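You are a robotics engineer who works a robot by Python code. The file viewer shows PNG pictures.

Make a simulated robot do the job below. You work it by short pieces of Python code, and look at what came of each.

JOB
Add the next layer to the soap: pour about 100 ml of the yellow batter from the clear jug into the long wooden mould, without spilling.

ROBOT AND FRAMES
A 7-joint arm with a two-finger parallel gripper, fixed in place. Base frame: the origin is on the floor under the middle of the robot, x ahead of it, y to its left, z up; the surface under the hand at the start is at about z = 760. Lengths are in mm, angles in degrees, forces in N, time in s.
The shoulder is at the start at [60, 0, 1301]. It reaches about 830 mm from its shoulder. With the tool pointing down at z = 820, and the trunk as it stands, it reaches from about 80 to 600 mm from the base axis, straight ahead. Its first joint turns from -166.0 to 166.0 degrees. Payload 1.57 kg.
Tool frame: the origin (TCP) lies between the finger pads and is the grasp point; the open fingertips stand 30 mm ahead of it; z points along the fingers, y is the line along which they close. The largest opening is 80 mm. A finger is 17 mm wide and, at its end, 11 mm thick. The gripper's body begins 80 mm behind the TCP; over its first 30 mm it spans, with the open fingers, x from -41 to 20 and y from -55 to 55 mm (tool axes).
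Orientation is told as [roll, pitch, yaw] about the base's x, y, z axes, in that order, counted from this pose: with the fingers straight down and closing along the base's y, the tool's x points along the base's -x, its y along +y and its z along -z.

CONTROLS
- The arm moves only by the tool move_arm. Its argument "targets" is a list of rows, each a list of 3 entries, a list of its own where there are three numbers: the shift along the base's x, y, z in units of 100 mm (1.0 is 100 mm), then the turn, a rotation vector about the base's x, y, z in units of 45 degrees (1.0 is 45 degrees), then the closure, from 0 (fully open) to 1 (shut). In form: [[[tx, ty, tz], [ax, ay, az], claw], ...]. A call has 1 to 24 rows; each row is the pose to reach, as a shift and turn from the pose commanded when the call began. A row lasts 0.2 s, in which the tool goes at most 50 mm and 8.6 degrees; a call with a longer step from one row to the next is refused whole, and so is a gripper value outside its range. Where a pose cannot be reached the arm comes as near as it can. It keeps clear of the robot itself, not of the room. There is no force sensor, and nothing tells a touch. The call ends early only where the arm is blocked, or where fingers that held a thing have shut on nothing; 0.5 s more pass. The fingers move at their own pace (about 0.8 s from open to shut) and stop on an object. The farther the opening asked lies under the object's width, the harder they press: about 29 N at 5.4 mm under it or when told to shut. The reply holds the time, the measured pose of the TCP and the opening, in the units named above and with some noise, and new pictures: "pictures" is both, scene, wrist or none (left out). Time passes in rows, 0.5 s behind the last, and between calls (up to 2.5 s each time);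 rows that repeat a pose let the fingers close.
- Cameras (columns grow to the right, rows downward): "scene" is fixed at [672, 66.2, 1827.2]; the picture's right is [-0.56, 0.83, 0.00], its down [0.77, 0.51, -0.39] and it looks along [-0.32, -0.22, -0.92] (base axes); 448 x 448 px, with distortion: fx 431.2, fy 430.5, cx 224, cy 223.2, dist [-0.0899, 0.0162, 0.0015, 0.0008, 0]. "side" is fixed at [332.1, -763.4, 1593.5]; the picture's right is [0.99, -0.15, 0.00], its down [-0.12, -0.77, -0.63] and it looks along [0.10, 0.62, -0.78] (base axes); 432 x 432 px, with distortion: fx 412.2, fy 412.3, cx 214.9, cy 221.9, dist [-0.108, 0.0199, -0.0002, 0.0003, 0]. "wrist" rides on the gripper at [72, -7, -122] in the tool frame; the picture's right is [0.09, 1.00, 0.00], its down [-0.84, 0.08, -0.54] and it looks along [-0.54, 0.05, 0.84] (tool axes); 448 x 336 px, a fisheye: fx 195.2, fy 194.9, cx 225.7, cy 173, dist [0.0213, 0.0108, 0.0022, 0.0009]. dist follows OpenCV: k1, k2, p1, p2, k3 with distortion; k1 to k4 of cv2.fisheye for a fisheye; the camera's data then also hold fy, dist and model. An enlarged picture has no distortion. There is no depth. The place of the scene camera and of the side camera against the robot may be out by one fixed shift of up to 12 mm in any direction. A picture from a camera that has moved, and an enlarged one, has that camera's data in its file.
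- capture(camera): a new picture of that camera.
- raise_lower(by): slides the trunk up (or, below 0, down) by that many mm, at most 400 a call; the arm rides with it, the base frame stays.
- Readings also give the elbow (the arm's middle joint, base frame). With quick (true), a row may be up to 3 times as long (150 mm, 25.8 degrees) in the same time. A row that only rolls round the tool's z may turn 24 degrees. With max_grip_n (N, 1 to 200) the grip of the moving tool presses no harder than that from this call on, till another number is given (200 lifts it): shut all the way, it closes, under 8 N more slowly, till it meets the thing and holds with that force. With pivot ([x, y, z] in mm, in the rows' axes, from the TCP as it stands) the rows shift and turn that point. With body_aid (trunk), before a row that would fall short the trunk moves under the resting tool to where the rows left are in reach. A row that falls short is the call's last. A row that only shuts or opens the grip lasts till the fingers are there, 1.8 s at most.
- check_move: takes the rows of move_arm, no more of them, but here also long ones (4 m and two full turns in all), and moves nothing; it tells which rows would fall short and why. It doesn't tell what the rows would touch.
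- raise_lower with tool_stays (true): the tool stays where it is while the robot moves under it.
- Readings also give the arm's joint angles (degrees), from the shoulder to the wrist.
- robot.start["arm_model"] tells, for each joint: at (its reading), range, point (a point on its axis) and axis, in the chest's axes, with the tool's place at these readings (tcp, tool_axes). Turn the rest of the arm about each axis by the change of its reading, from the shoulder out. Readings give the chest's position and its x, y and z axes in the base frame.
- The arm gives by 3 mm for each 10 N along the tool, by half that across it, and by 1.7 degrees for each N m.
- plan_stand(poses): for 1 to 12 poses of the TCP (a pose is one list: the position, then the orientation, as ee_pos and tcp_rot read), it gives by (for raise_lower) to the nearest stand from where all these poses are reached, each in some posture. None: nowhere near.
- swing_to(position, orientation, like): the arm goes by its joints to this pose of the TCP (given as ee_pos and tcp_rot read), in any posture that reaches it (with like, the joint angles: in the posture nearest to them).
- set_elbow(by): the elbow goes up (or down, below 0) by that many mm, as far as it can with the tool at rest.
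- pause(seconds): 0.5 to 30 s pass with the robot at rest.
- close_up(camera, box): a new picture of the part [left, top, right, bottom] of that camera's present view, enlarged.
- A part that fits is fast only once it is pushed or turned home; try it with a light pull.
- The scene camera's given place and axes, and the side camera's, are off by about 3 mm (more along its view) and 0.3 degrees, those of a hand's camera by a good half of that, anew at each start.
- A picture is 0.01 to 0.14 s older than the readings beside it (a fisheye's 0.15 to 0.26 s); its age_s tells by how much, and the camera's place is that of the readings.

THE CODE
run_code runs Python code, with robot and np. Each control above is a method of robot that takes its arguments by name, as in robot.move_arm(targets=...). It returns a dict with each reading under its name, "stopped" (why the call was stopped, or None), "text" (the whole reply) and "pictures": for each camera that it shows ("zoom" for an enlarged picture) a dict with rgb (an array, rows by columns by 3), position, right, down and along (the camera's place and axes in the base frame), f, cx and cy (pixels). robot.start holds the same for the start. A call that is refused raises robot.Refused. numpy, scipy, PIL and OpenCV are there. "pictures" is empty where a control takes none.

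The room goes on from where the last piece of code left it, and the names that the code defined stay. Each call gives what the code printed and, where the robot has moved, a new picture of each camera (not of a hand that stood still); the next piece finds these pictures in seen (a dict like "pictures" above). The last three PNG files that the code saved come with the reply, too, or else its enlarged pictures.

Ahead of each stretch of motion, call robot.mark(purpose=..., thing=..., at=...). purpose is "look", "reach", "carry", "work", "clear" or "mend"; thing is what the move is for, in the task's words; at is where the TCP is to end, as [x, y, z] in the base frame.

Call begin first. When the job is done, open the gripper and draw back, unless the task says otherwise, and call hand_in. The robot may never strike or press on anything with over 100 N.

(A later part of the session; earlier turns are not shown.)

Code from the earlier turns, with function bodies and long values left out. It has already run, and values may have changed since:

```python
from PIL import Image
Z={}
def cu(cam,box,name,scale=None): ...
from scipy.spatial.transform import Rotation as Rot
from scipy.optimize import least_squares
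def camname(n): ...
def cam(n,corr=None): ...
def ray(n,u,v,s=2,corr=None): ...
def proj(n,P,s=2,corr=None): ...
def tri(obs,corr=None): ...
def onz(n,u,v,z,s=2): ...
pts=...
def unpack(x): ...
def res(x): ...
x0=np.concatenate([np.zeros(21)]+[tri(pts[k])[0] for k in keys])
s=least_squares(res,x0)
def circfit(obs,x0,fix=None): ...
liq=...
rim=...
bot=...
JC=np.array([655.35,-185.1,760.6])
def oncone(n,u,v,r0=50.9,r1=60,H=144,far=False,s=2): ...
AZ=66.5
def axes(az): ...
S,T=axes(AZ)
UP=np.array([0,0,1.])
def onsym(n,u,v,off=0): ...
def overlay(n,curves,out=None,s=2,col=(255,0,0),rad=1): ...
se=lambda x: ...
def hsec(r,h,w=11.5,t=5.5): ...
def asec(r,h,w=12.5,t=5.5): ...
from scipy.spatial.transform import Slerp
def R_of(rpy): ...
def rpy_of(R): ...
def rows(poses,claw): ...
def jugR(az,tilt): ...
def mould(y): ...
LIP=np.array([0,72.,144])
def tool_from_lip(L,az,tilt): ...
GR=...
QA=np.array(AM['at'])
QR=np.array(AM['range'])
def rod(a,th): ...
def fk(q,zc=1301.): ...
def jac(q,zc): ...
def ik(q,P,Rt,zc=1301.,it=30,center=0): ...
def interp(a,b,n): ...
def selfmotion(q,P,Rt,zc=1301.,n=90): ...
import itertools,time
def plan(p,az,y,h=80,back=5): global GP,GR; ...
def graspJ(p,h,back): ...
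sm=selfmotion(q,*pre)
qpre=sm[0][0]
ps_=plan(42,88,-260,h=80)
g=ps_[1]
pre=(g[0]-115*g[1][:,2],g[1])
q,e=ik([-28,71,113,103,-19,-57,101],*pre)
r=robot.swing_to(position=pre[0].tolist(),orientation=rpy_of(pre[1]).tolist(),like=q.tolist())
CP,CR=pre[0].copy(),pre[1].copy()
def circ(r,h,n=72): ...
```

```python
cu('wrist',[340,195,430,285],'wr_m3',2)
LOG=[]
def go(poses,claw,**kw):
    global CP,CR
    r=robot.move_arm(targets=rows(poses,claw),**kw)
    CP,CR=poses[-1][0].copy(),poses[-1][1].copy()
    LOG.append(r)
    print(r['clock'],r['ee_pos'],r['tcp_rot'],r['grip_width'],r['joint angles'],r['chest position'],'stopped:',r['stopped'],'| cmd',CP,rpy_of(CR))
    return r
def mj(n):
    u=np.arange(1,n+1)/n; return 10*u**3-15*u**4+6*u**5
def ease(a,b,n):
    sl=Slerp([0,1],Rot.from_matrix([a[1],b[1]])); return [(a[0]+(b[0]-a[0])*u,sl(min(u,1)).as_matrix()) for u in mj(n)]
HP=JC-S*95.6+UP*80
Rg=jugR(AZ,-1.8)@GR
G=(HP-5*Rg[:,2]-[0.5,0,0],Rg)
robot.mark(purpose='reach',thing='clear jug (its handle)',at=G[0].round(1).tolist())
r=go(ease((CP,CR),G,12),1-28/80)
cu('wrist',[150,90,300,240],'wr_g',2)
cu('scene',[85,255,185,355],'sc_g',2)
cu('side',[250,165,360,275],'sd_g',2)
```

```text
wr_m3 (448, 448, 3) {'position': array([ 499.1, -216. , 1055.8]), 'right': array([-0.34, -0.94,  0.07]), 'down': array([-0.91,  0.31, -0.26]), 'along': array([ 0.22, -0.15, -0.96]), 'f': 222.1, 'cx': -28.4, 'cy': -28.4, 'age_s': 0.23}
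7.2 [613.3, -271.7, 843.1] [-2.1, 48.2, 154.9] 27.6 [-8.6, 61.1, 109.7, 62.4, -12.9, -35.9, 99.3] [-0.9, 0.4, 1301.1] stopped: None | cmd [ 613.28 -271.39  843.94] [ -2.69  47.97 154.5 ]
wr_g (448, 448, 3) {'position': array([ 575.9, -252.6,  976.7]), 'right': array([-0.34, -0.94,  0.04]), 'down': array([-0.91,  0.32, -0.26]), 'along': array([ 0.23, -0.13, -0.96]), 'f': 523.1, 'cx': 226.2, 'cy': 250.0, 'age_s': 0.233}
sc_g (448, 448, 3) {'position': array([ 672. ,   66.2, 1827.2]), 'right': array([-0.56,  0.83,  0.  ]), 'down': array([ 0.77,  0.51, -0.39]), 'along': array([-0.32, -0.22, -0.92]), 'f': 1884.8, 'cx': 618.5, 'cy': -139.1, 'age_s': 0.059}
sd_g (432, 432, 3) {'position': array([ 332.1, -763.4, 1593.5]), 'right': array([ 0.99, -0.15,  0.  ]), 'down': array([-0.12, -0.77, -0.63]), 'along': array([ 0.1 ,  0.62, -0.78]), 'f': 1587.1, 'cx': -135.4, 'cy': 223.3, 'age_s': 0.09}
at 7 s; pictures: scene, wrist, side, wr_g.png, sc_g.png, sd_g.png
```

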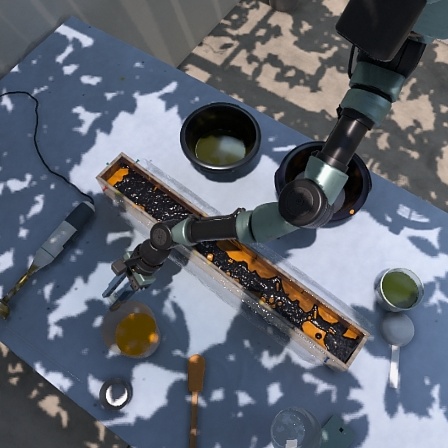

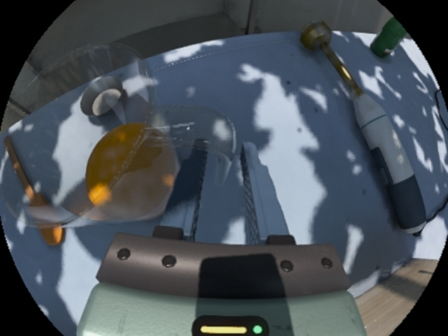

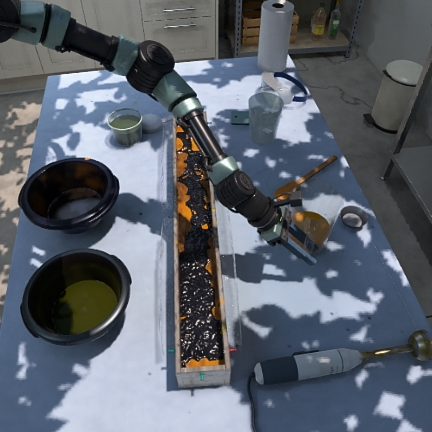

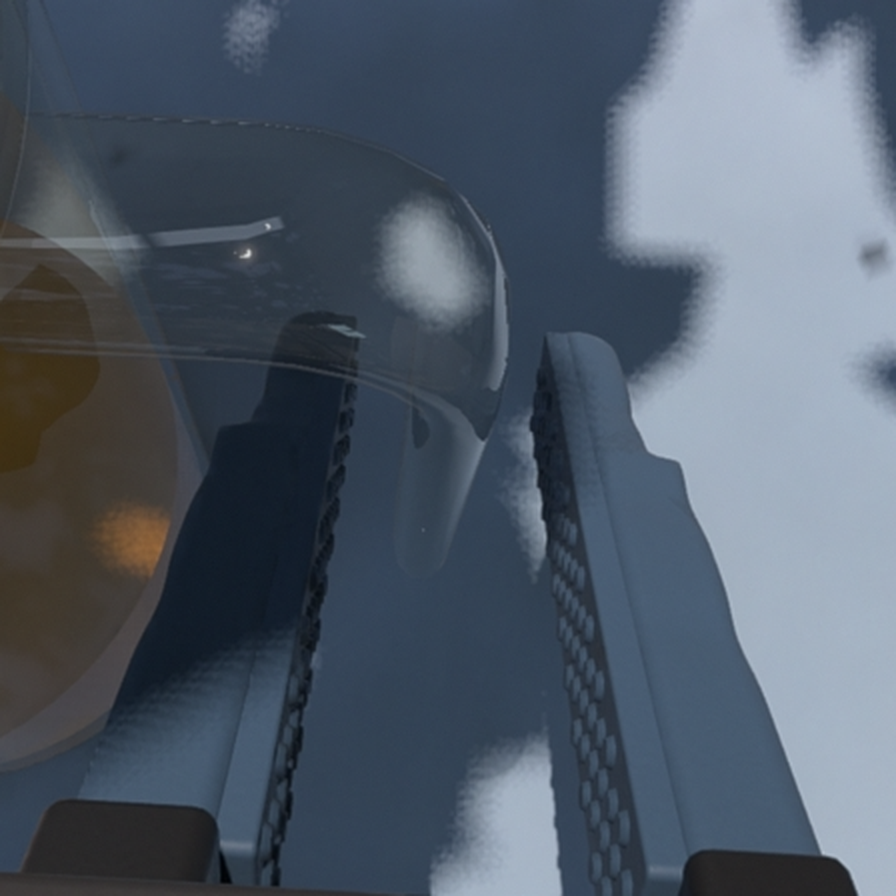

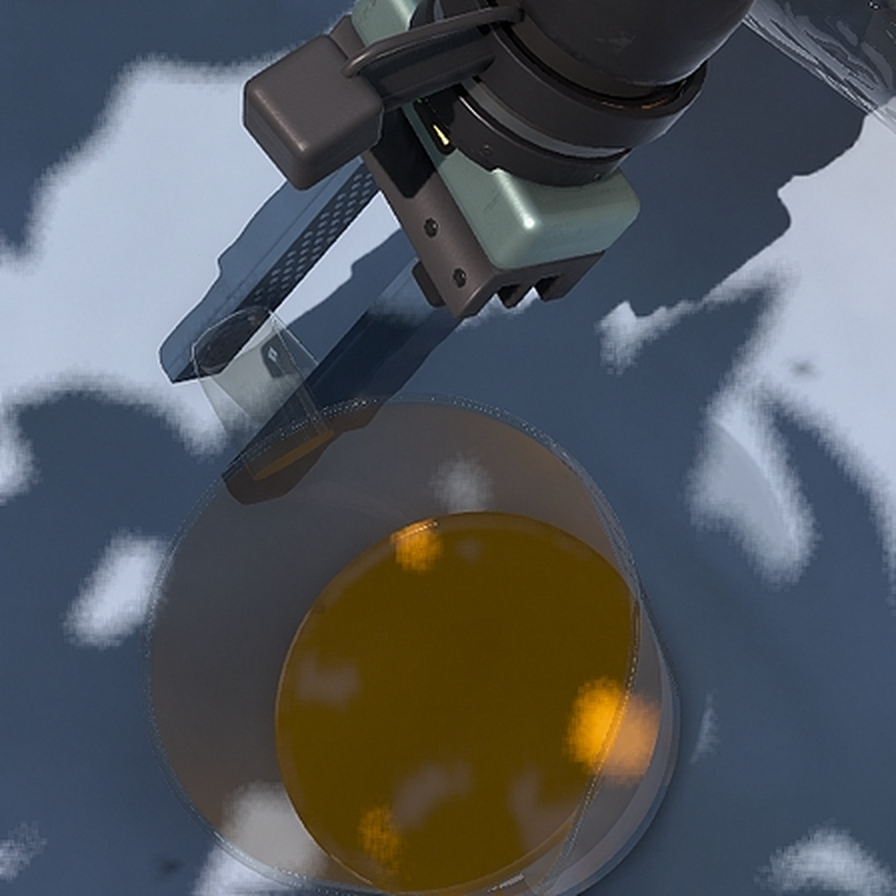

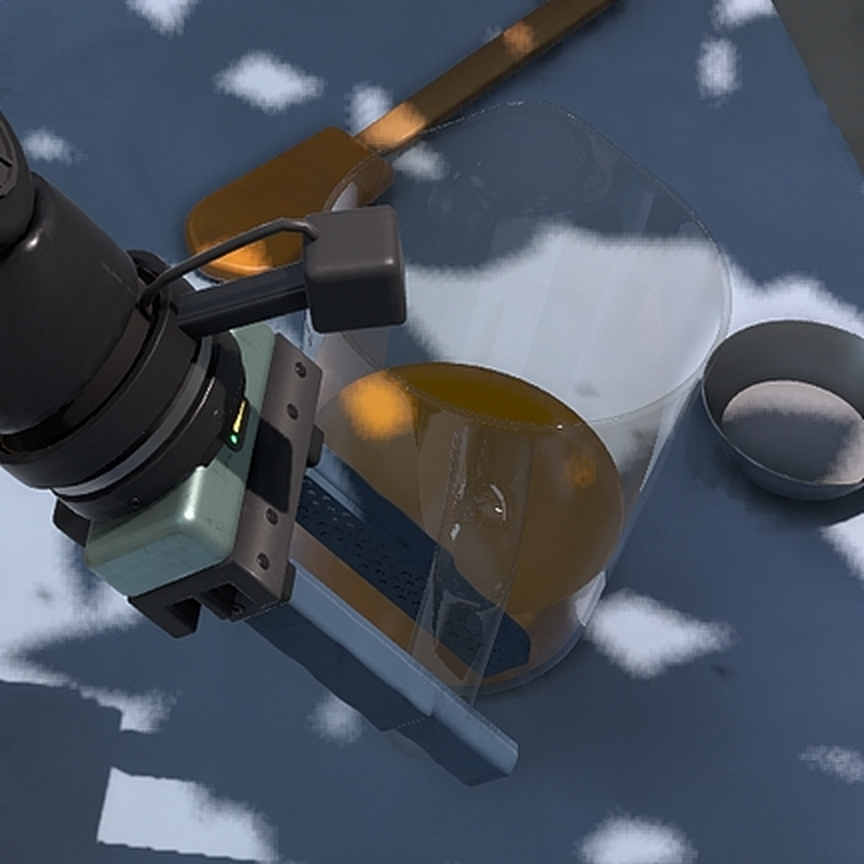

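```python
cu('wrist',[75,110,195,230],'wr_l0',2)
cu('wrist',[0,110,120,230],'wr_r0',2)
cu('wrist',[60,30,190,160],'wr_r1',2)
```

```text
wr_l0 (448, 448, 3) {'position': array([ 575.9, -252.6,  976.7]), 'right': array([-0.34, -0.94,  0.04]), 'down': array([-0.91,  0.32, -0.26]), 'along': array([ 0.23, -0.13, -0.96]), 'f': 538.7, 'cx': 533.1, 'cy': 235.2, 'age_s': 0.233}
wr_r0 (448, 448, 3) {'position': array([ 575.9, -252.6,  976.7]), 'right': array([-0.34, -0.94,  0.04]), 'down': array([-0.91,  0.32, -0.26]), 'along': array([ 0.23, -0.13, -0.96]), 'f': 104.5, 'cx': 223.8, 'cy': 223.8, 'age_s': 0.233}
wr_r1 (448, 448, 3) {'position': array([ 575.9, -252.6,  976.7]), 'right': array([-0.34, -0.94,  0.04]), 'down': array([-0.91,  0.32, -0.26]), 'along': array([ 0.23, -0.13, -0.96]), 'f': 369.3, 'cx': 516.2, 'cy': 459.4, 'age_s': 0.233}
at 7 s; pictures: wr_l0.png, wr_r0.png, wr_r1.png
```

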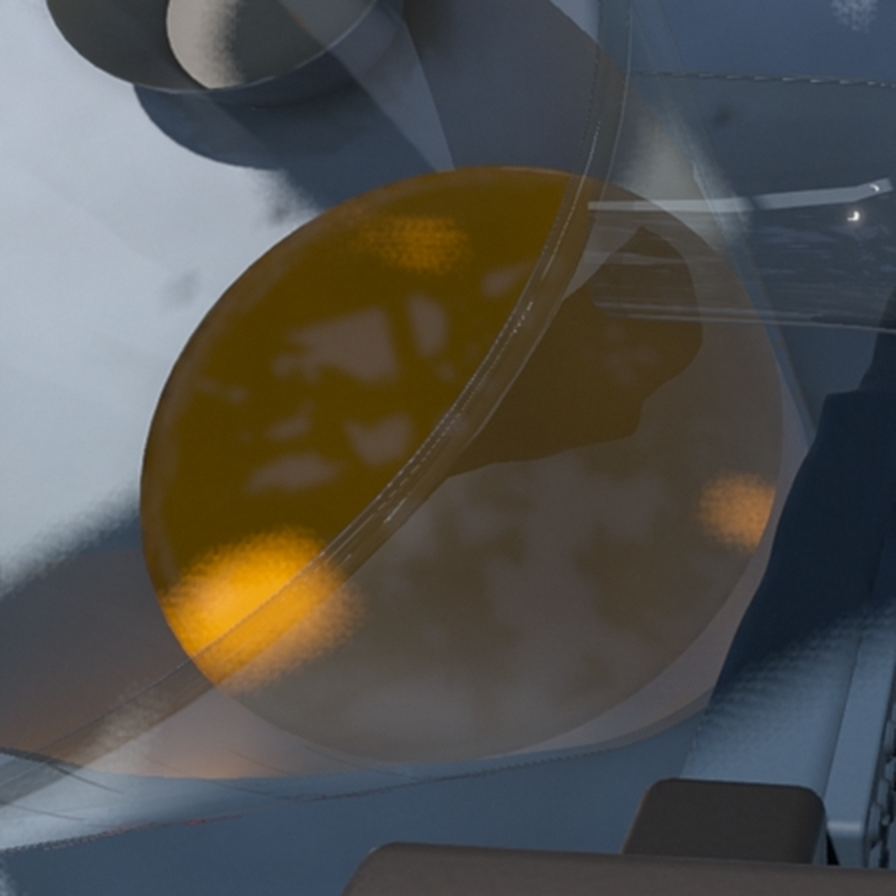

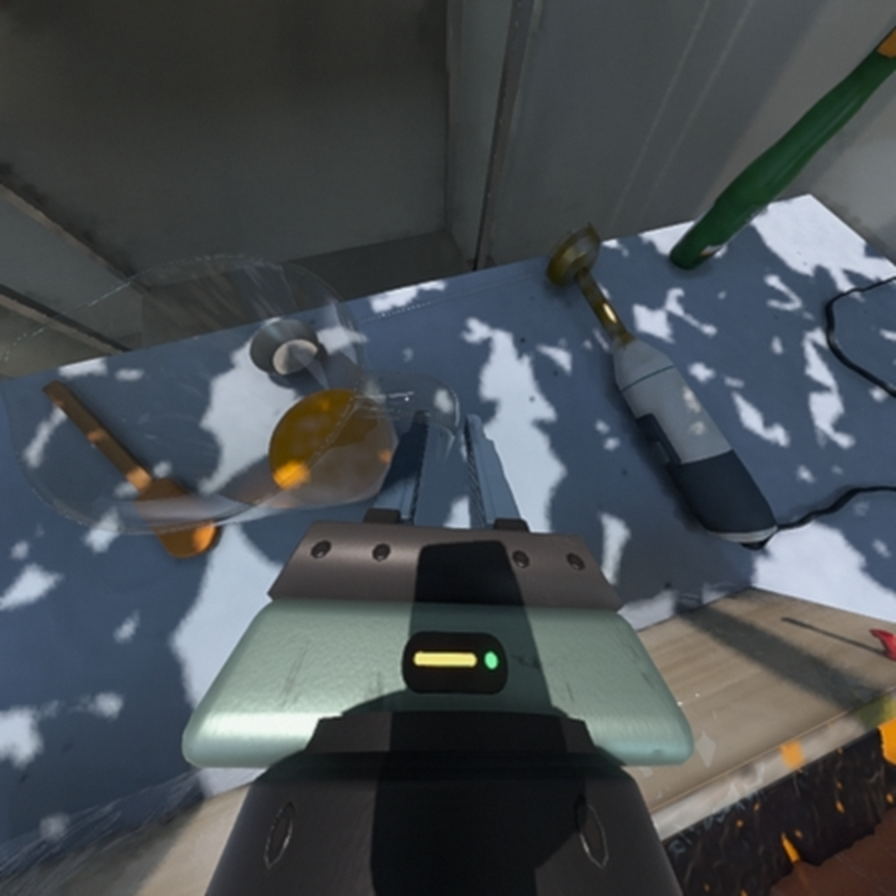

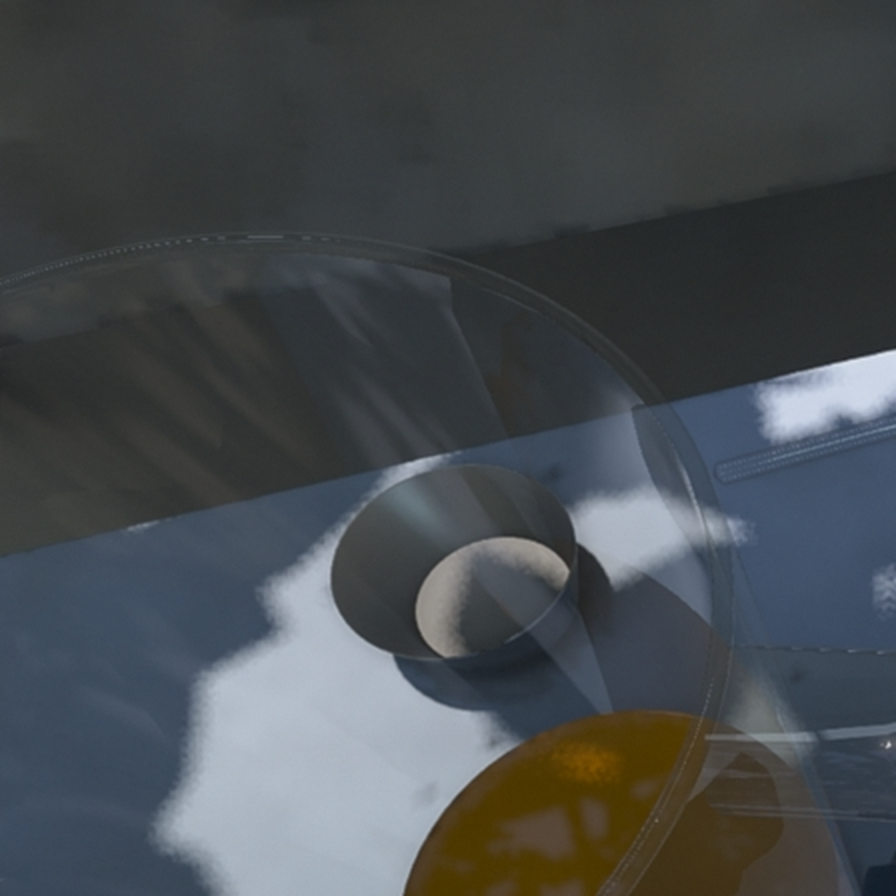

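```python
r=go([(CP,CR)],1.0)
print(r['text'])
if 4<r['grip_width']<14:
    robot.mark(purpose='carry',thing='clear jug',at=tool_from_lip([*mould(-260),940],88,55)[0].round(1).tolist())
    r=go(ease((CP,CR),(CP+[0,0,45],CR),7),1.0)
cu('wrist',[75,110,195,230],'wr_l1',2)
cu('scene',[80,270,180,370],'sc_l1',2)
cu('side',[265,150,375,260],'sd_l1',2)
```

```text
8.0 [613.6, -271.7, 843.4] [-3.2, 47.8, 154.0] 9.6 [-8.3, 61.3, 109.8, 62.2, -13.2, -36.3, 99.7] [-0.9, 0.5, 1301.1] stopped: None | cmd [ 613.28 -271.39  843.94] [ -2.69  47.97 154.5 ]
clock: 8.0
ee_pos: [613.6, -271.7, 843.4]
tcp_rot: [-3.2, 47.8, 154.0]
grip_width: 9.6
joint angles: [-8.3, 61.3, 109.8, 62.2, -13.2, -36.3, 99.7]
elbow: [316.6, 9.0, 1147.7]
joints allow a turn about the tool's z of: [110.0, -350.0]
trunk travel left (down, up): [-676.0, 314.0]
chest position: [-0.9, 0.5, 1301.1]
chest axes: [[1.0, 0.0, 0.0], [0.0, 1.0, -0.0001], [0.0, 0.0001, 1.0]]
9.7 [613.3, -270.8, 889.1] [-2.3, 47.9, 154.7] 9.6 [-12.6, 66.6, 109.7, 72.6, -18.2, -41.7, 102.1] [-0.4, 0.2, 1301.1] stopped: None | cmd [ 613.28 -271.39  888.94] [ -2.69  47.97 154.5 ]
wr_l1 (448, 448, 3) {'position': array([ 575.6, -252.9, 1025.2]), 'right': array([-0.34, -0.94,  0.04]), 'down': array([-0.91,  0.32, -0.26]), 'along': array([ 0.23, -0.13, -0.96]), 'f': 538.7, 'cx': 533.1, 'cy': 235.2, 'age_s': 0.223}
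sc_l1 (448, 448, 3) {'position': array([ 672. ,   66.2, 1827.2]), 'right': array([-0.56,  0.83,  0.  ]), 'down': array([ 0.77,  0.51, -0.39]), 'along': array([-0.32, -0.22, -0.92]), 'f': 1877.0, 'cx': 639.7, 'cy': -204.5, 'age_s': 0.082}
sd_l1 (432, 432, 3) {'position': array([ 332.1, -763.4, 1593.5]), 'right': array([ 0.99, -0.15,  0.  ]), 'down': array([-0.12, -0.77, -0.63]), 'along': array([ 0.1 ,  0.62, -0.78]), 'f': 1574.9, 'cx': -191.9, 'cy': 281.9, 'age_s': 0.046}
at 10 s; pictures: scene, wrist, side, wr_l1.png, sc_l1.png, sd_l1.png
```

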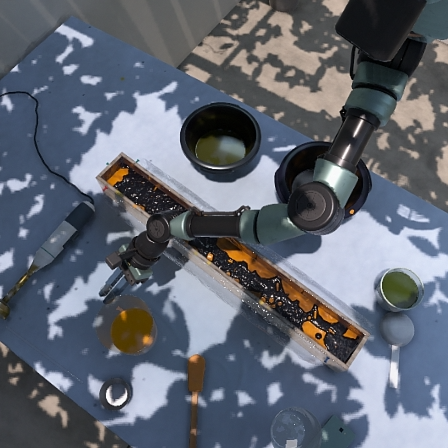

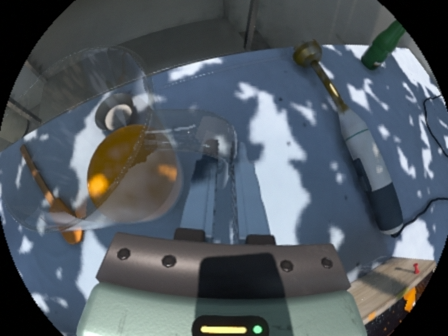

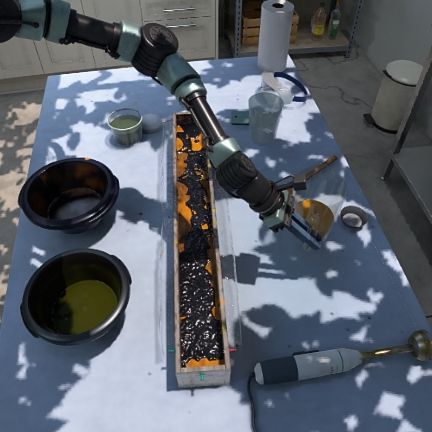

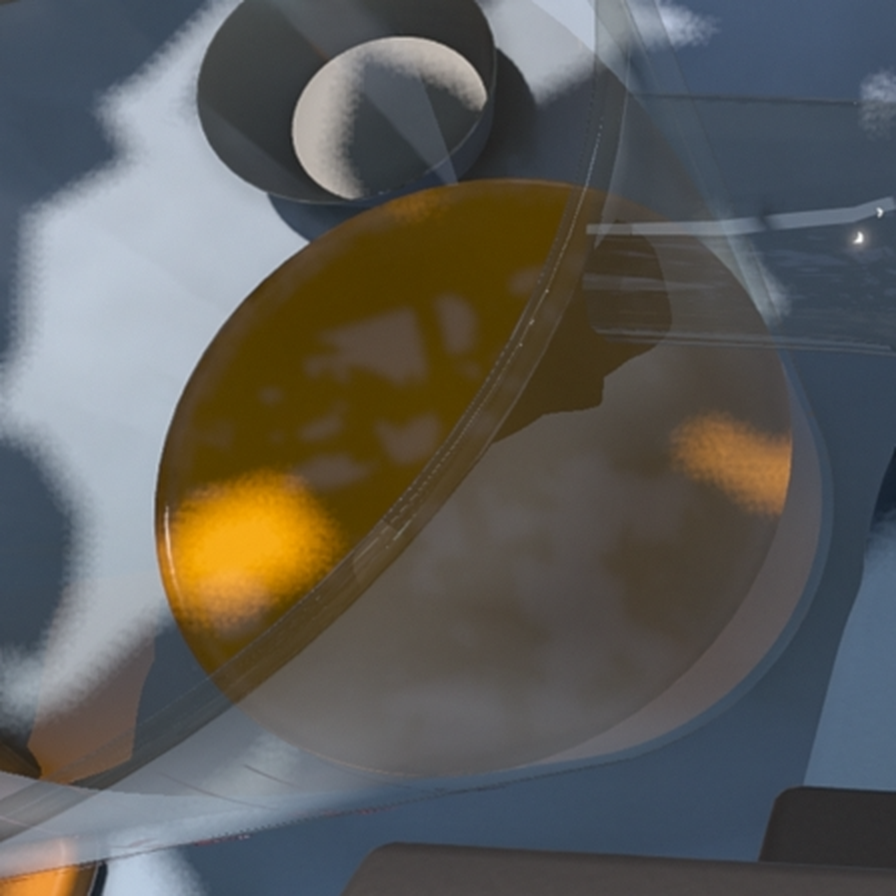

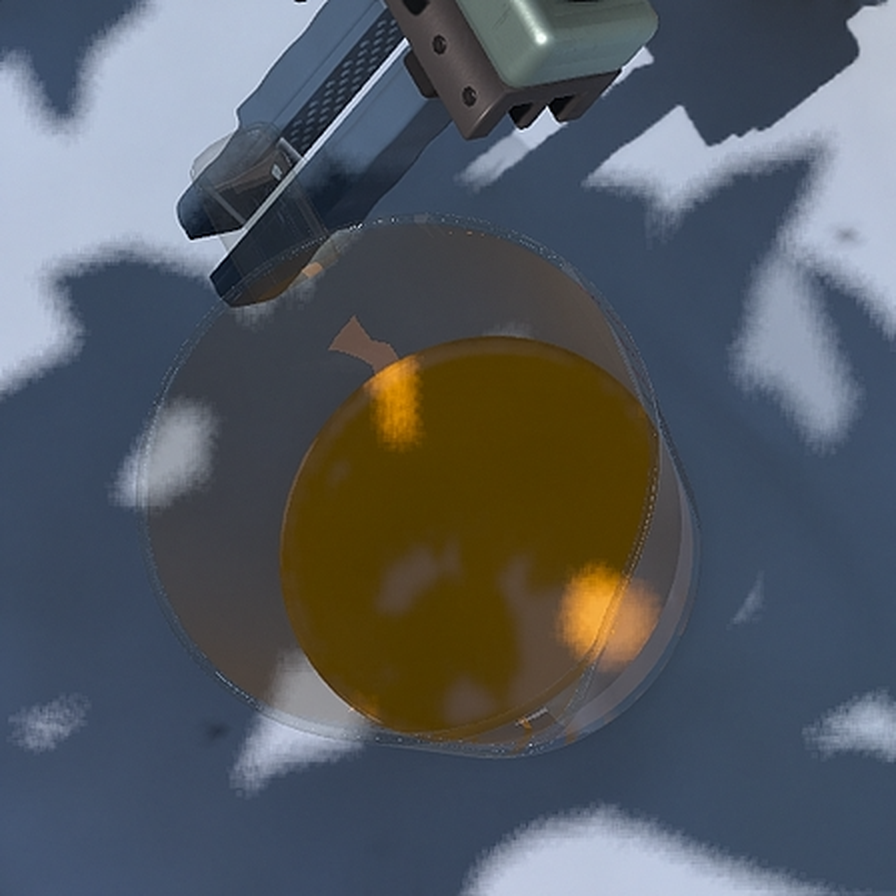

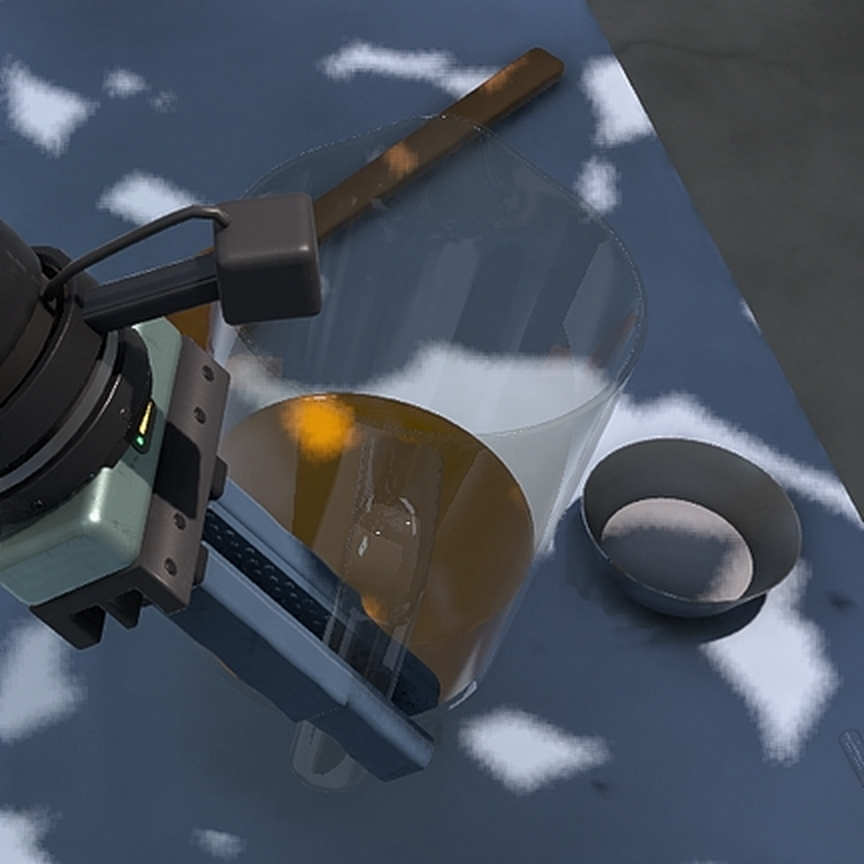

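```python
liq['wr_j3']=[(231,510),(262,395),(335,312),(430,260),(530,243),(620,254),(700,286),(775,350),(812,430),(821,500),(790,620),(725,690)]
liq['wr_l0']=[(140,510),(170,372),(240,272),(320,212),(410,176),(500,166),(570,173),(690,232),(760,325),(783,430),(755,560),(650,690),(520,750),(400,762),(280,728),(180,645)]
rim['wr_j2']=[(530,249),(430,268),(640,262),(740,315),(797,440),(480,686),(400,668),(600,668)]
rim['wr_r1']=[(260,231),(100,250),(420,247),(550,297),(650,380),(710,480),(735,600)]
def edge_refine(n,plist,cx,cy,s=2,w=4):
    # move each point along the radial direction to the strongest colour step
    from scipy.ndimage import map_coordinates,gaussian_filter
    im=gaussian_filter(Z[n]['rgb'].astype(float),(0.8,0.8,0)); out=[]
    for u,v in plist:
        d=np.array([u-cx,v-cy],float); d/=np.linalg.norm(d); k=np.arange(-w,w+.01,.25)
        pr=sum(np.stack([map_coordinates(im[:,:,c],[(v+d[1]*k+d[0]*j)/s-.5,(u+d[0]*k-d[1]*j)/s-.5],order=1) for c in range(3)],1) for j in(-3,0,3))
        gr=np.linalg.norm(np.gradient(pr,axis=0),axis=1); gr=gr**4; kk=(gr*k).sum()/gr.sum(); out.append((u+d[0]*kk,v+d[1]*kk))
    return out
liqr={n:edge_refine(n,l,*proj(n,JC+UP*43)) for n,l in liq.items()}
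def res2(x):
    r=[res(x[:len(x0)])]; c=unpack(x); y=x[len(x0):]
    for obs,z,rad,sg in [(liqr,y[2],y[3],.3),(rim,y[4],y[5],.6),(bot,y[6],y[7],.6)]:
        for n,l in obs.items():
            for u,v in l:
                o,d=ray(n,u,v,corr=c);P=o+d*(z-o[2])/d[2]; r.append([(np.hypot(*(P[:2]-y[:2]))-rad)/sg])
    return np.concatenate(r)
s2=least_squares(res2,np.concatenate([s.x,[655,-185,803,51,904,60,761,51]]),loss='soft_l1')
print(s2.cost,unpack(s2.x),s2.x[len(x0):]); print(s2.fun[len(s.fun):])
def vol(tilt,lipS,r0=48,r1=57.5,hb=3,H=144):
    h=np.linspace(hb,H,600); r=r0+(r1-r0)*(h-hb)/(H-hb); th=np.radians(tilt)
    s0=lipS-(H-h)/np.tan(th); c=np.clip(s0/r,-1,1); A=r*r*(np.arccos(c)-c*np.sqrt(1-c*c)); return A.mean()*(H-hb)/1000
for tl in range(52,80,2): print(tl,round(vol(tl,57.5)),round(vol(tl,64)),round(vol(tl,70)))
```

```text
64.03037765763005 {'scene': array([ 1.52,  4.53,  2.42,  0.28,  0.16, -0.13]), 'side': array([ 3.28, -3.15, -3.19, -0.07, -0.3 ,  0.04]), 'wrist': array([-1.21,  1.02,  0.52,  0.4 ,  0.38,  0.01])} [ 655.8  -183.9   799.64   51.43  902.15   60.39  756.34   51.25]
[ 0.49  0.06  0.46  0.14 -0.64 -1.69 -0.34 -3.77  0.43 -0.3  -0.03  0.52  0.58  0.61  0.3  -1.81 -0.4   2.63  0.08 -0.6  -0.29 -0.17 -0.41  0.34 -2.03 -0.71 -0.66 -1.23 -0.56 -1.5  -0.04  2.8   1.19
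 -0.07 -1.49 -2.   -2.51 -2.   -1.32 -0.92 -0.06  2.84  2.75 -0.33  0.63  1.6   2.27  2.93  2.8   2.34  2.06  1.15  0.62  0.57  1.09  0.38 -0.51 -1.6  -0.6  -0.48 -0.92 -0.34 -0.03 -0.9  -0.4  -0.07
  0.02 -1.97  0.47  0.25  0.71  1.49  1.2   0.45 -0.16 -0.42 -0.38 -0.08 -0.24  0.23  0.39  0.56  0.13 -0.86 -0.58 -0.62  0.76 -1.38 -1.94 -0.01  0.1   0.54  1.97 -0.01  2.9   2.37  0.33  0.18  0.24
  0.13 -0.16 -0.77 -0.72  0.14 -0.85  0.47  0.64 -0.56  0.92 -0.95  0.2   1.26 -0.79 -0.44  0.61 -1.    0.87  0.76 -0.07 -1.22]
52 561 489 425
54 517 442 377
56 471 395 331
58 426 350 287
60 381 307 245
62 339 265 206
64 297 226 170
66 258 189 136
68 221 155 106
70 185 123 78
72 152 94 54
74 121 68 34
76 93 45 18
78 67 26 6
at 10 s; pictures: none, as the robot has not moved
```

```python
grp={'wr_j2':0,'wr_j3':0,'wr_l0':1,'wr_r1':1}
marks=[('wr_scale',495,307,250),('wr_scale',505,378,500),('wr_scale',517,450,750),('wr_scale',529,525,1000),('wr_j3',236,609,1000),('wr_j3',332,680,750)]
def res3(x):
    r=[res(x[:len(x0)])]; c=unpack(x); y=x[len(x0):]; w=y[8:].reshape(-1,6); r.append((w/[1.5,1.5,1.5,.4,.4,.4]).ravel())
    r.append([(y[6]-tri(pts['Bbot'],corr=c)[0][2])/1.0])
    for obs,z,rad,sg in [(liqr,y[2],y[3],.2),(rim,y[4],y[5],.5),(bot,y[6],y[7],.5)]:
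        for n,l in obs.items():
            cc=dict(c)
            if n in grp: cc['wrist']=c['wrist']+w[grp[n]]
            for u,v in l:
                o,d=ray(n,u,v,corr=cc);P=o+d*(z-o[2])/d[2]; r.append([(np.hypot(*(P[:2]-y[:2]))-rad)/sg])
    return np.concatenate(r)
s3=least_squares(res3,np.concatenate([s.x,[655,-185,803,51,904,60,761,51],np.zeros(12)]),loss='soft_l1')
y=s3.x[len(x0):]
print(s3.cost,unpack(s3.x),y); print(s3.fun[len(s.fun):])
CORR=unpack(s3.x); JC0=JC.copy(); JC=np.array([y[0],y[1],y[6]])
for k in pts: print(k,tri(pts[k])[0])
for n,u,v,ml in marks:
    old=CORR['wrist'].copy()
    if n in grp: CORR['wrist']=old+y[8:].reshape(-1,6)[grp[n]]
    print(ml,oncone(n,u,v,r0=50.5,r1=59.7,H=y[4]-y[6])); CORR['wrist']=old
```

```text
45.41783031819617 {'scene': array([ 0.02,  2.7 , -2.49,  0.28,  0.15,  0.05]), 'side': array([ 1.48,  0.92, -5.72, -0.1 , -0.14,  0.13]), 'wrist': array([-0.53, -1.19,  0.73,  0.16,  0.19,  0.09])} [ 654.51 -185.03  802.29   51.05  903.61   59.88  759.74   51.08   -0.18    0.49    1.74    0.26    0.16   -0.06    0.08    0.37   -0.91   -0.45    0.08   -0.1 ]
[-0.12  0.33  1.16  0.66  0.41 -0.15  0.05  0.25 -0.61 -1.12  0.2  -0.25 -0.53  0.36 -0.28  0.43  0.18 -0.69 -2.01  0.22 -5.55  0.44 -0.08 -0.16  0.33  0.39  0.57  0.38 -2.43  0.25  4.64  0.64 -0.31
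 -0.07  0.47 -0.47  0.68 -2.6  -0.15  0.3  -0.44  0.42 -1.32  0.69 -0.03 -0.04  0.19 -0.25  0.01 -0.38  0.17  0.26 -0.53 -0.61  1.26 -0.5   0.2  -0.01 -0.09 -0.08  0.4   0.19 -0.21  0.4  -0.08 -0.39
 -0.22  0.88  0.4  -0.22 -1.17  0.56 -0.62 -1.08 -0.32  0.12 -0.8  -0.14  0.35  0.53 -1.8   0.53  0.24  1.2   1.88  1.25  0.17 -0.68 -1.   -0.84 -0.26 -0.07  0.9   1.12  1.12  0.4  -0.95 -0.62 -0.45
  1.57 -0.81 -1.4  -0.06 -0.52  1.    2.81  0.09  1.03  0.14 -1.44 -0.27 -0.46  0.18  0.31 -0.17 -0.25  0.28 -1.14  0.49  0.67 -0.89  0.85 -1.4   0.47  2.07 -0.42 -0.23  0.72 -1.34  0.83  0.64 -0.24
 -1.7 ]
A(-x,-y) [ 299.85 -504.7   847.82]
B(+x,-y) [ 399.18 -513.13  847.64]
C(-x,+y) [364.85 263.51 847.63]
D(+x,+y) [463.77 254.96 847.81]
red [ 414.94 -475.41  839.86]
green [ 345.78 -521.03  836.76]
blue [472.47 207.44 839.31]
dot [423.92 170.16 807.58]
dot2 [423.46 215.45 810.27]
Bbot [ 398.62 -513.58  760.28]
250 [ 33.15 152.1 ]
500 [ 63.92 152.57]
750 [ 91.71 152.6 ]
1000 [118.13 152.71]
1000 [118.26 151.76]
750 [ 91.38 151.81]
at 10 s; pictures: none, as the robot has not moved
```

```python
MA=np.array([350.,-509.0]);MB=np.array([414.8,259.])
Rj=jugR(AZ,0); GP=Rj.T@(G[0]-JC)+[1,0,0]; GR=Rj.T@G[1]; print(GP)
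AZP=85.2; YP=-240
def sm(t,a,b):
    u=np.clip((t-a)/(b-a),0,1); return 10*u**3-15*u**4+6*u**5
def drop(tl): th=np.radians(tl); return 144*np.cos(th)-21*np.sin(th)
L0=JC+Rj@LIP+[0,0,45]-T*1; L1=mould(YP)
path=[]
for t in np.arange(1,25)/24:
    a=sm(t,.05,.92); tl=51*sm(t,.3,1); low=(L0[2]-144)+(882-(L0[2]-144))*sm(t,0,.42)+(855-882)*sm(t,.68,1)
    xy=L0[:2]+(L1-L0[:2])*a; path.append(tool_from_lip([*xy,low+drop(tl)],AZ+(AZP-AZ)*a,tl))
    print(round(t,2),xy,round(low),round(tl),path[-1][0])
c=robot.check_move(targets=rows(path,1.0))['text']; print(c)
if 'every row is in reach' in c:
    robot.mark(purpose='carry',thing='clear jug to the wooden mould',at=path[-1][0].round(1).tolist())
    r=go(path,1.0)
```

```text
[ -2.38 -95.64  84.2 ]
0.04 [ 682.31 -118.6 ] 805 0 [ 613.28 -271.39  889.59]
0.08 [ 682.14 -118.67] 809 0 [ 613.14 -271.46  893.33]
0.12 [ 680.57 -119.28] 817 0 [ 611.82 -272.19  901.3 ]
0.17 [ 676.26 -120.97] 829 0 [ 608.21 -274.19  913.05]
0.21 [ 668.37 -124.07] 843 0 [ 601.59 -277.85  927.  ]
0.25 [ 656.47 -128.73] 857 0 [ 591.63 -283.34  941.04]
0.29 [ 640.52 -134.98] 869 0 [ 578.29 -290.66  953.03]
0.33 [ 620.8  -142.72] 877 0 [ 561.8  -299.7   961.47]
0.38 [ 597.83 -151.72] 881 1 [ 542.49 -310.56  966.75]
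0.42 [ 572.35 -161.71] 882 2 [ 520.94 -323.18  970.79]
0.46 [ 545.25 -172.34] 882 4 [ 497.94 -337.17  976.42]
0.5 [ 517.5  -183.22] 882 7 [ 474.45 -351.76  984.34]
0.54 [ 490.12 -193.96] 882 12 [ 451.47 -365.93  994.01]
0.58 [ 464.09 -204.17] 882 17 [ 429.91 -378.6  1004.6 ]
0.62 [ 440.34 -213.48] 882 22 [ 410.52 -388.8  1015.17]
0.67 [ 419.64 -221.59] 882 28 [ 393.87 -395.91 1024.83]
0.71 [ 402.6  -228.28] 882 33 [ 380.34 -399.78 1032.75]
0.75 [ 389.56 -233.39] 880 38 [ 370.11 -400.77 1037.13]
0.79 [ 380.57 -236.91] 876 43 [ 363.16 -399.58 1037.14]
0.83 [ 375.32 -238.97] 870 46 [ 359.21 -397.17 1033.77]
0.88 [ 373.09 -239.84] 863 49 [ 357.66 -394.48 1028.94]
0.92 [ 372.7 -240. ] 858 50 [ 357.51 -392.38 1024.7 ]
0.96 [ 372.7 -240. ] 855 51 [ 357.6  -391.4  1022.39]
1.0 [ 372.7 -240. ] 855 51 [ 357.61 -391.24 1021.95]
every row is in reach
14.8 [358.1, -390.2, 1021.4] [59.8, 29.3, -144.9] 10.0 [-13.4, 50.9, 107.9, 120.6, 13.4, -77.1, 47.1] [-1.1, 0.1, 1301.7] stopped: None | cmd [ 357.61 -391.24 1021.95] [  59.99   29.05 -144.75]
at 15 s; pictures: scene, wrist, side
```

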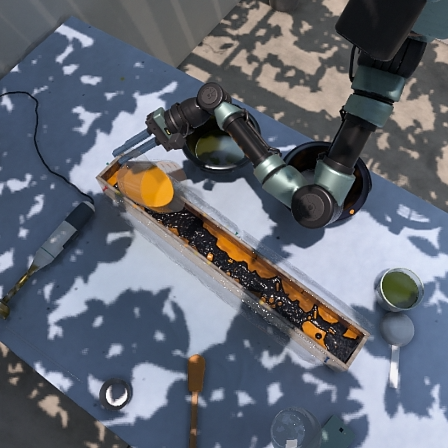

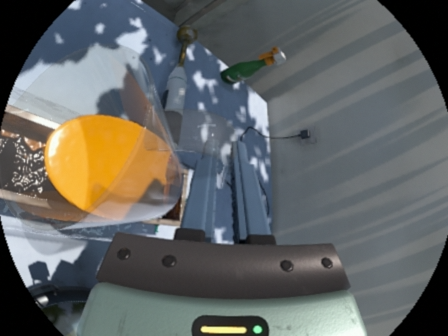

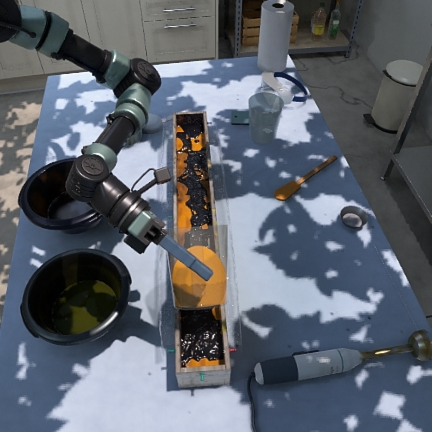

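```python
def cuq(cam,box,name,scale=2,save=True):
    p=robot.close_up(camera=cam,box=box)['pictures']['zoom']; Z[name]=p
    if save:
        im=Image.fromarray(p['rgb']); im.resize((im.width*scale,im.height*scale),Image.LANCZOS).save(name+'.png')
    return p
BW=[75,110,195,230];BSC=[105,140,195,230];BSD=[152,220,247,315]
FE={}
def shots(k):
    cuq('wrist',BW,'wr_'+k);cuq('scene',BSC,'sc_'+k);cuq('side',BSD,'sd_'+k); FE[k]=robot.capture(camera='wrist')['pictures']['wrist']
shots('t51')
```

```text
at 18 s; pictures: wr_t51.png, sc_t51.png, sd_t51.png
```

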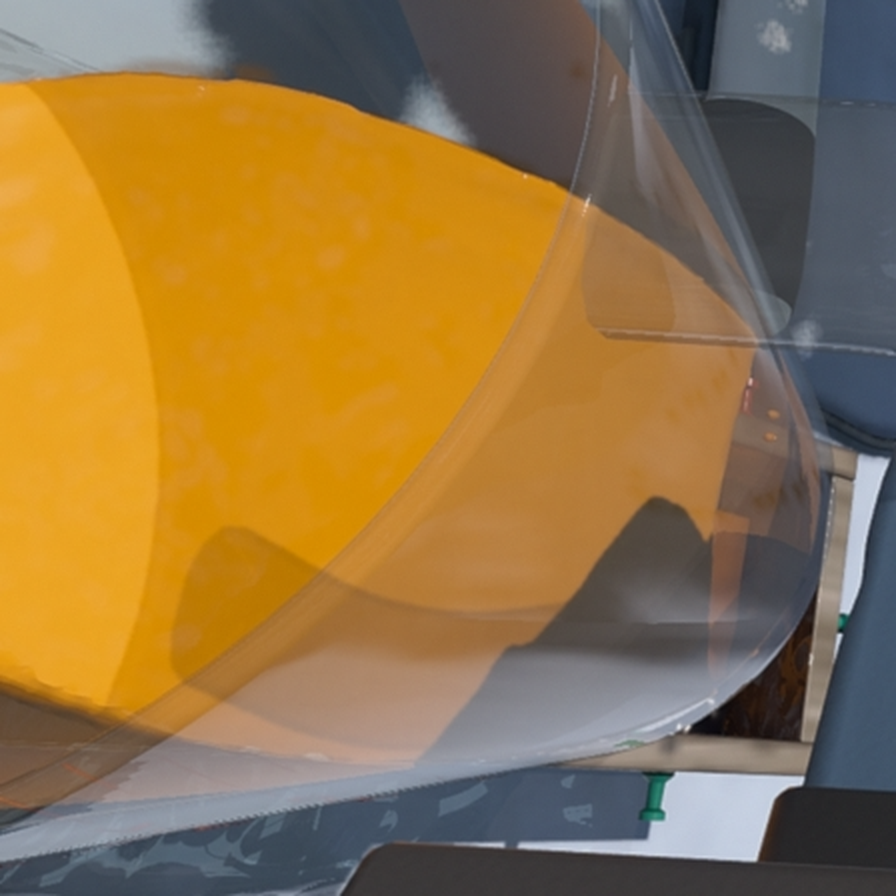

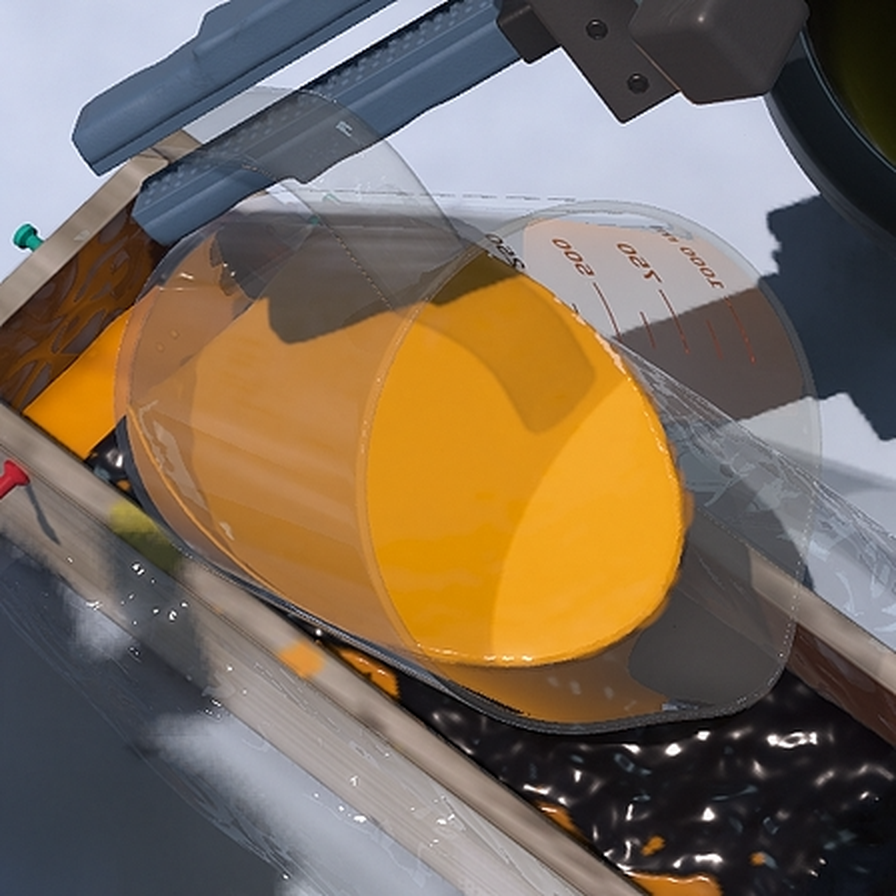

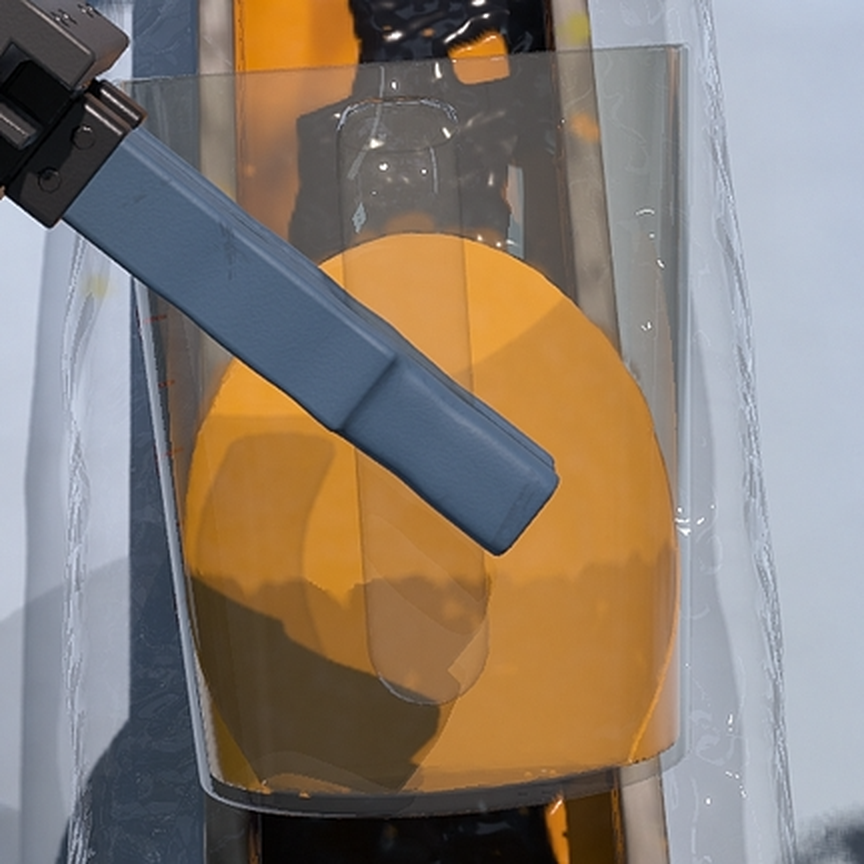

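```python
from scipy.spatial import cKDTree
HB=2.5
def rin(h): return 48.25+0.066*h
aa=np.radians(np.arange(-90,270.01,2))
def jug_nom():
    Rj=CR@GR.T; return CP-Rj@GP,Rj
def jug_pose(nom,d):
    o,Rj=nom; R=Rj@Rot.from_rotvec(d[3:6],degrees=True).as_matrix(); c=o+Rj@([0,0,72]+d[:3]); return c-R@[0,0,72],R
def curves(o,R,zl,dr=0):
    C={}
    C['rim']=np.stack([59.9*np.cos(aa),59.9*np.sin(aa),0*aa+143.7],1)
    C['base']=np.stack([50.7*np.cos(aa),50.7*np.sin(aa),0*aa+.3],1)
    n=R[2]; d=zl-o[2]; k=n[0]*np.cos(aa)+n[1]*np.sin(aa)
    h=(d-(48.25+dr)*k)/(n[2]+.066*k); r=rin(h)+dr
    C['liq']=np.stack([r*np.cos(aa),r*np.sin(aa),h],1)[(h>-25)&(h<200)]
    t=np.linspace(-50,50,30); C['chord']=np.stack([t,(d-n[2]*HB-n[0]*t)/n[1],0*t+HB],1)
    C['tip']=np.array([[0,72.3,143.5],[0,72.31,143.5]])
    return {k:o+v@R.T for k,v in C.items()}
def volume(o,R,zl):
    n=R[2]; d=zl-o[2]; h=np.linspace(HB,144,800); r=rin(h); c=np.clip(-(d-n[2]*h)/np.hypot(n[0],n[1])/r,-1,1)
    return (r*r*(np.arccos(c)-c*np.sqrt(1-c*c))).mean()*(144-HB)/1000
def pdist(poly,P):
    a=poly[:-1];b=poly[1:]-a; w=P[:,None]-a[None]; t=np.clip((w*b).sum(2)/((b*b).sum(1)+1e-12),0,1); e=w-t[...,None]*b; D=np.linalg.norm(e,axis=2); i=D.argmin(1); j=np.arange(len(P))
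    return D[j,i]*np.sign(b[i,0]*e[j,i,1]-b[i,1]*e[j,i,0])
def fit(obs,nom,zl0,d0=np.zeros(6),sd=(3,3,3,2,2,2),show=True):
    def f(x):
        o,R=jug_pose(nom,x[:6]); C=curves(o,R,x[6]); c=dict(CORR); c['wrist']=CORR['wrist']+x[7:13]
        r=[(x[:6]-d0)/sd,x[7:13]/[1.5,1.5,1.5,.4,.4,.4]]
        for (n,k),l in obs.items():
            pp=proj(n,C[k],corr=c)
            if k=='tip': r.append((pp[0]-l[0])/5)
            else: r.append(pdist(pp,np.array(l,float))/2)
        return np.concatenate(r)
    s=least_squares(f,np.concatenate([d0,[zl0],np.zeros(6)]),loss='soft_l1'); x=s.x; o,R=jug_pose(nom,x[:6])
    print('d',x[:6],'zl',round(x[6],2),'w',x[7:],'tilt',np.degrees(np.arccos(R[2,2])).round(2),'lip',o+R@LIP,'V',round(volume(o,R,x[6]),1),'rms',np.sqrt((s.fun**2).mean()).round(2))
    if show:
        print(s.fun.round(1))
        for n in sorted({n for n,k in obs}):
            old=CORR['wrist'].copy(); CORR['wrist']=old+x[7:13]; overlay(n,list(curves(o,R,x[6]).values()),col=(0,0,255)); CORR['wrist']=old
    return x
O51={('sc_t51','rim'):[(598,200),(680,221),(760,288),(808,375),(822,460),(357,490),(375,385),(430,288),(500,232),(385,625),(450,697),(560,735)],
('sc_t51','tip'):[(768,694)],
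('sd_t51','rim'):[(135,80),(400,60),(680,45)],
('sd_t51','base'):[(300,813),(440,812),(600,795)],
('sc_t51','liq'):[(497,252),(560,300),(620,358),(665,430),(686,515),(668,592),(620,643),(540,666),(440,660),(330,625),(250,570),(170,480)],
('sc_t51','chord'):[(150,393),(200,350),(255,300)],
('sd_t51','liq'):[(320,264),(370,240),(430,232),(500,248),(570,298),(630,375),(665,470),(678,580),(668,670),(640,755),(230,365),(195,450),(185,540)],
('wr_t51','liq'):[(130,72),(250,80),(360,110),(480,152),(555,183),(640,235),(720,295),(120,712),(250,750),(350,762)],
('wr_t51','chord'):[(750,360),(728,440),(712,520)]}
N51=jug_nom(); X51=fit(O51,N51,918)
```

```text
d [ 1.73 -0.45 -1.16 -0.33  0.47 -0.33] zl 918.26 w [-0.63  0.03  1.1  -0.62 -0.13 -0.11] tilt 51.33 lip [ 375.32 -241.48  928.34] V 305.4 rms 1.46
[ 0.6 -0.2 -0.4 -0.2  0.2 -0.2 -0.4  0.   0.7 -1.6 -0.3 -0.3  2.4 -0.5 -3.1 -1.3  0.5 -2.  -1.9 -0.8 -0.5  1.4  0.7 -0.   0.2  0.1  0.   2.8  3.9  1.   0.3  2.2  2.6  0.8  1.4  0.9  0.3 -0.1  0.9
 -0.5 -0.7  1.3 -0.4 -2.5  2.6  0.7 -0.5 -0.3 -0.4 -0.6 -0.3 -0.6  1.4  1.4  1.4  0.7 -0.1  0.3  1.3 -0.6 -1.7  1.6 -0.6 -0.5  1.4  0.8  2.  -1.7  1.6  1.2  1.4 -3.3 -5. ]
at 18 s; pictures: ov_sc_t51.png, ov_sd_t51.png, ov_wr_t51.png
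```

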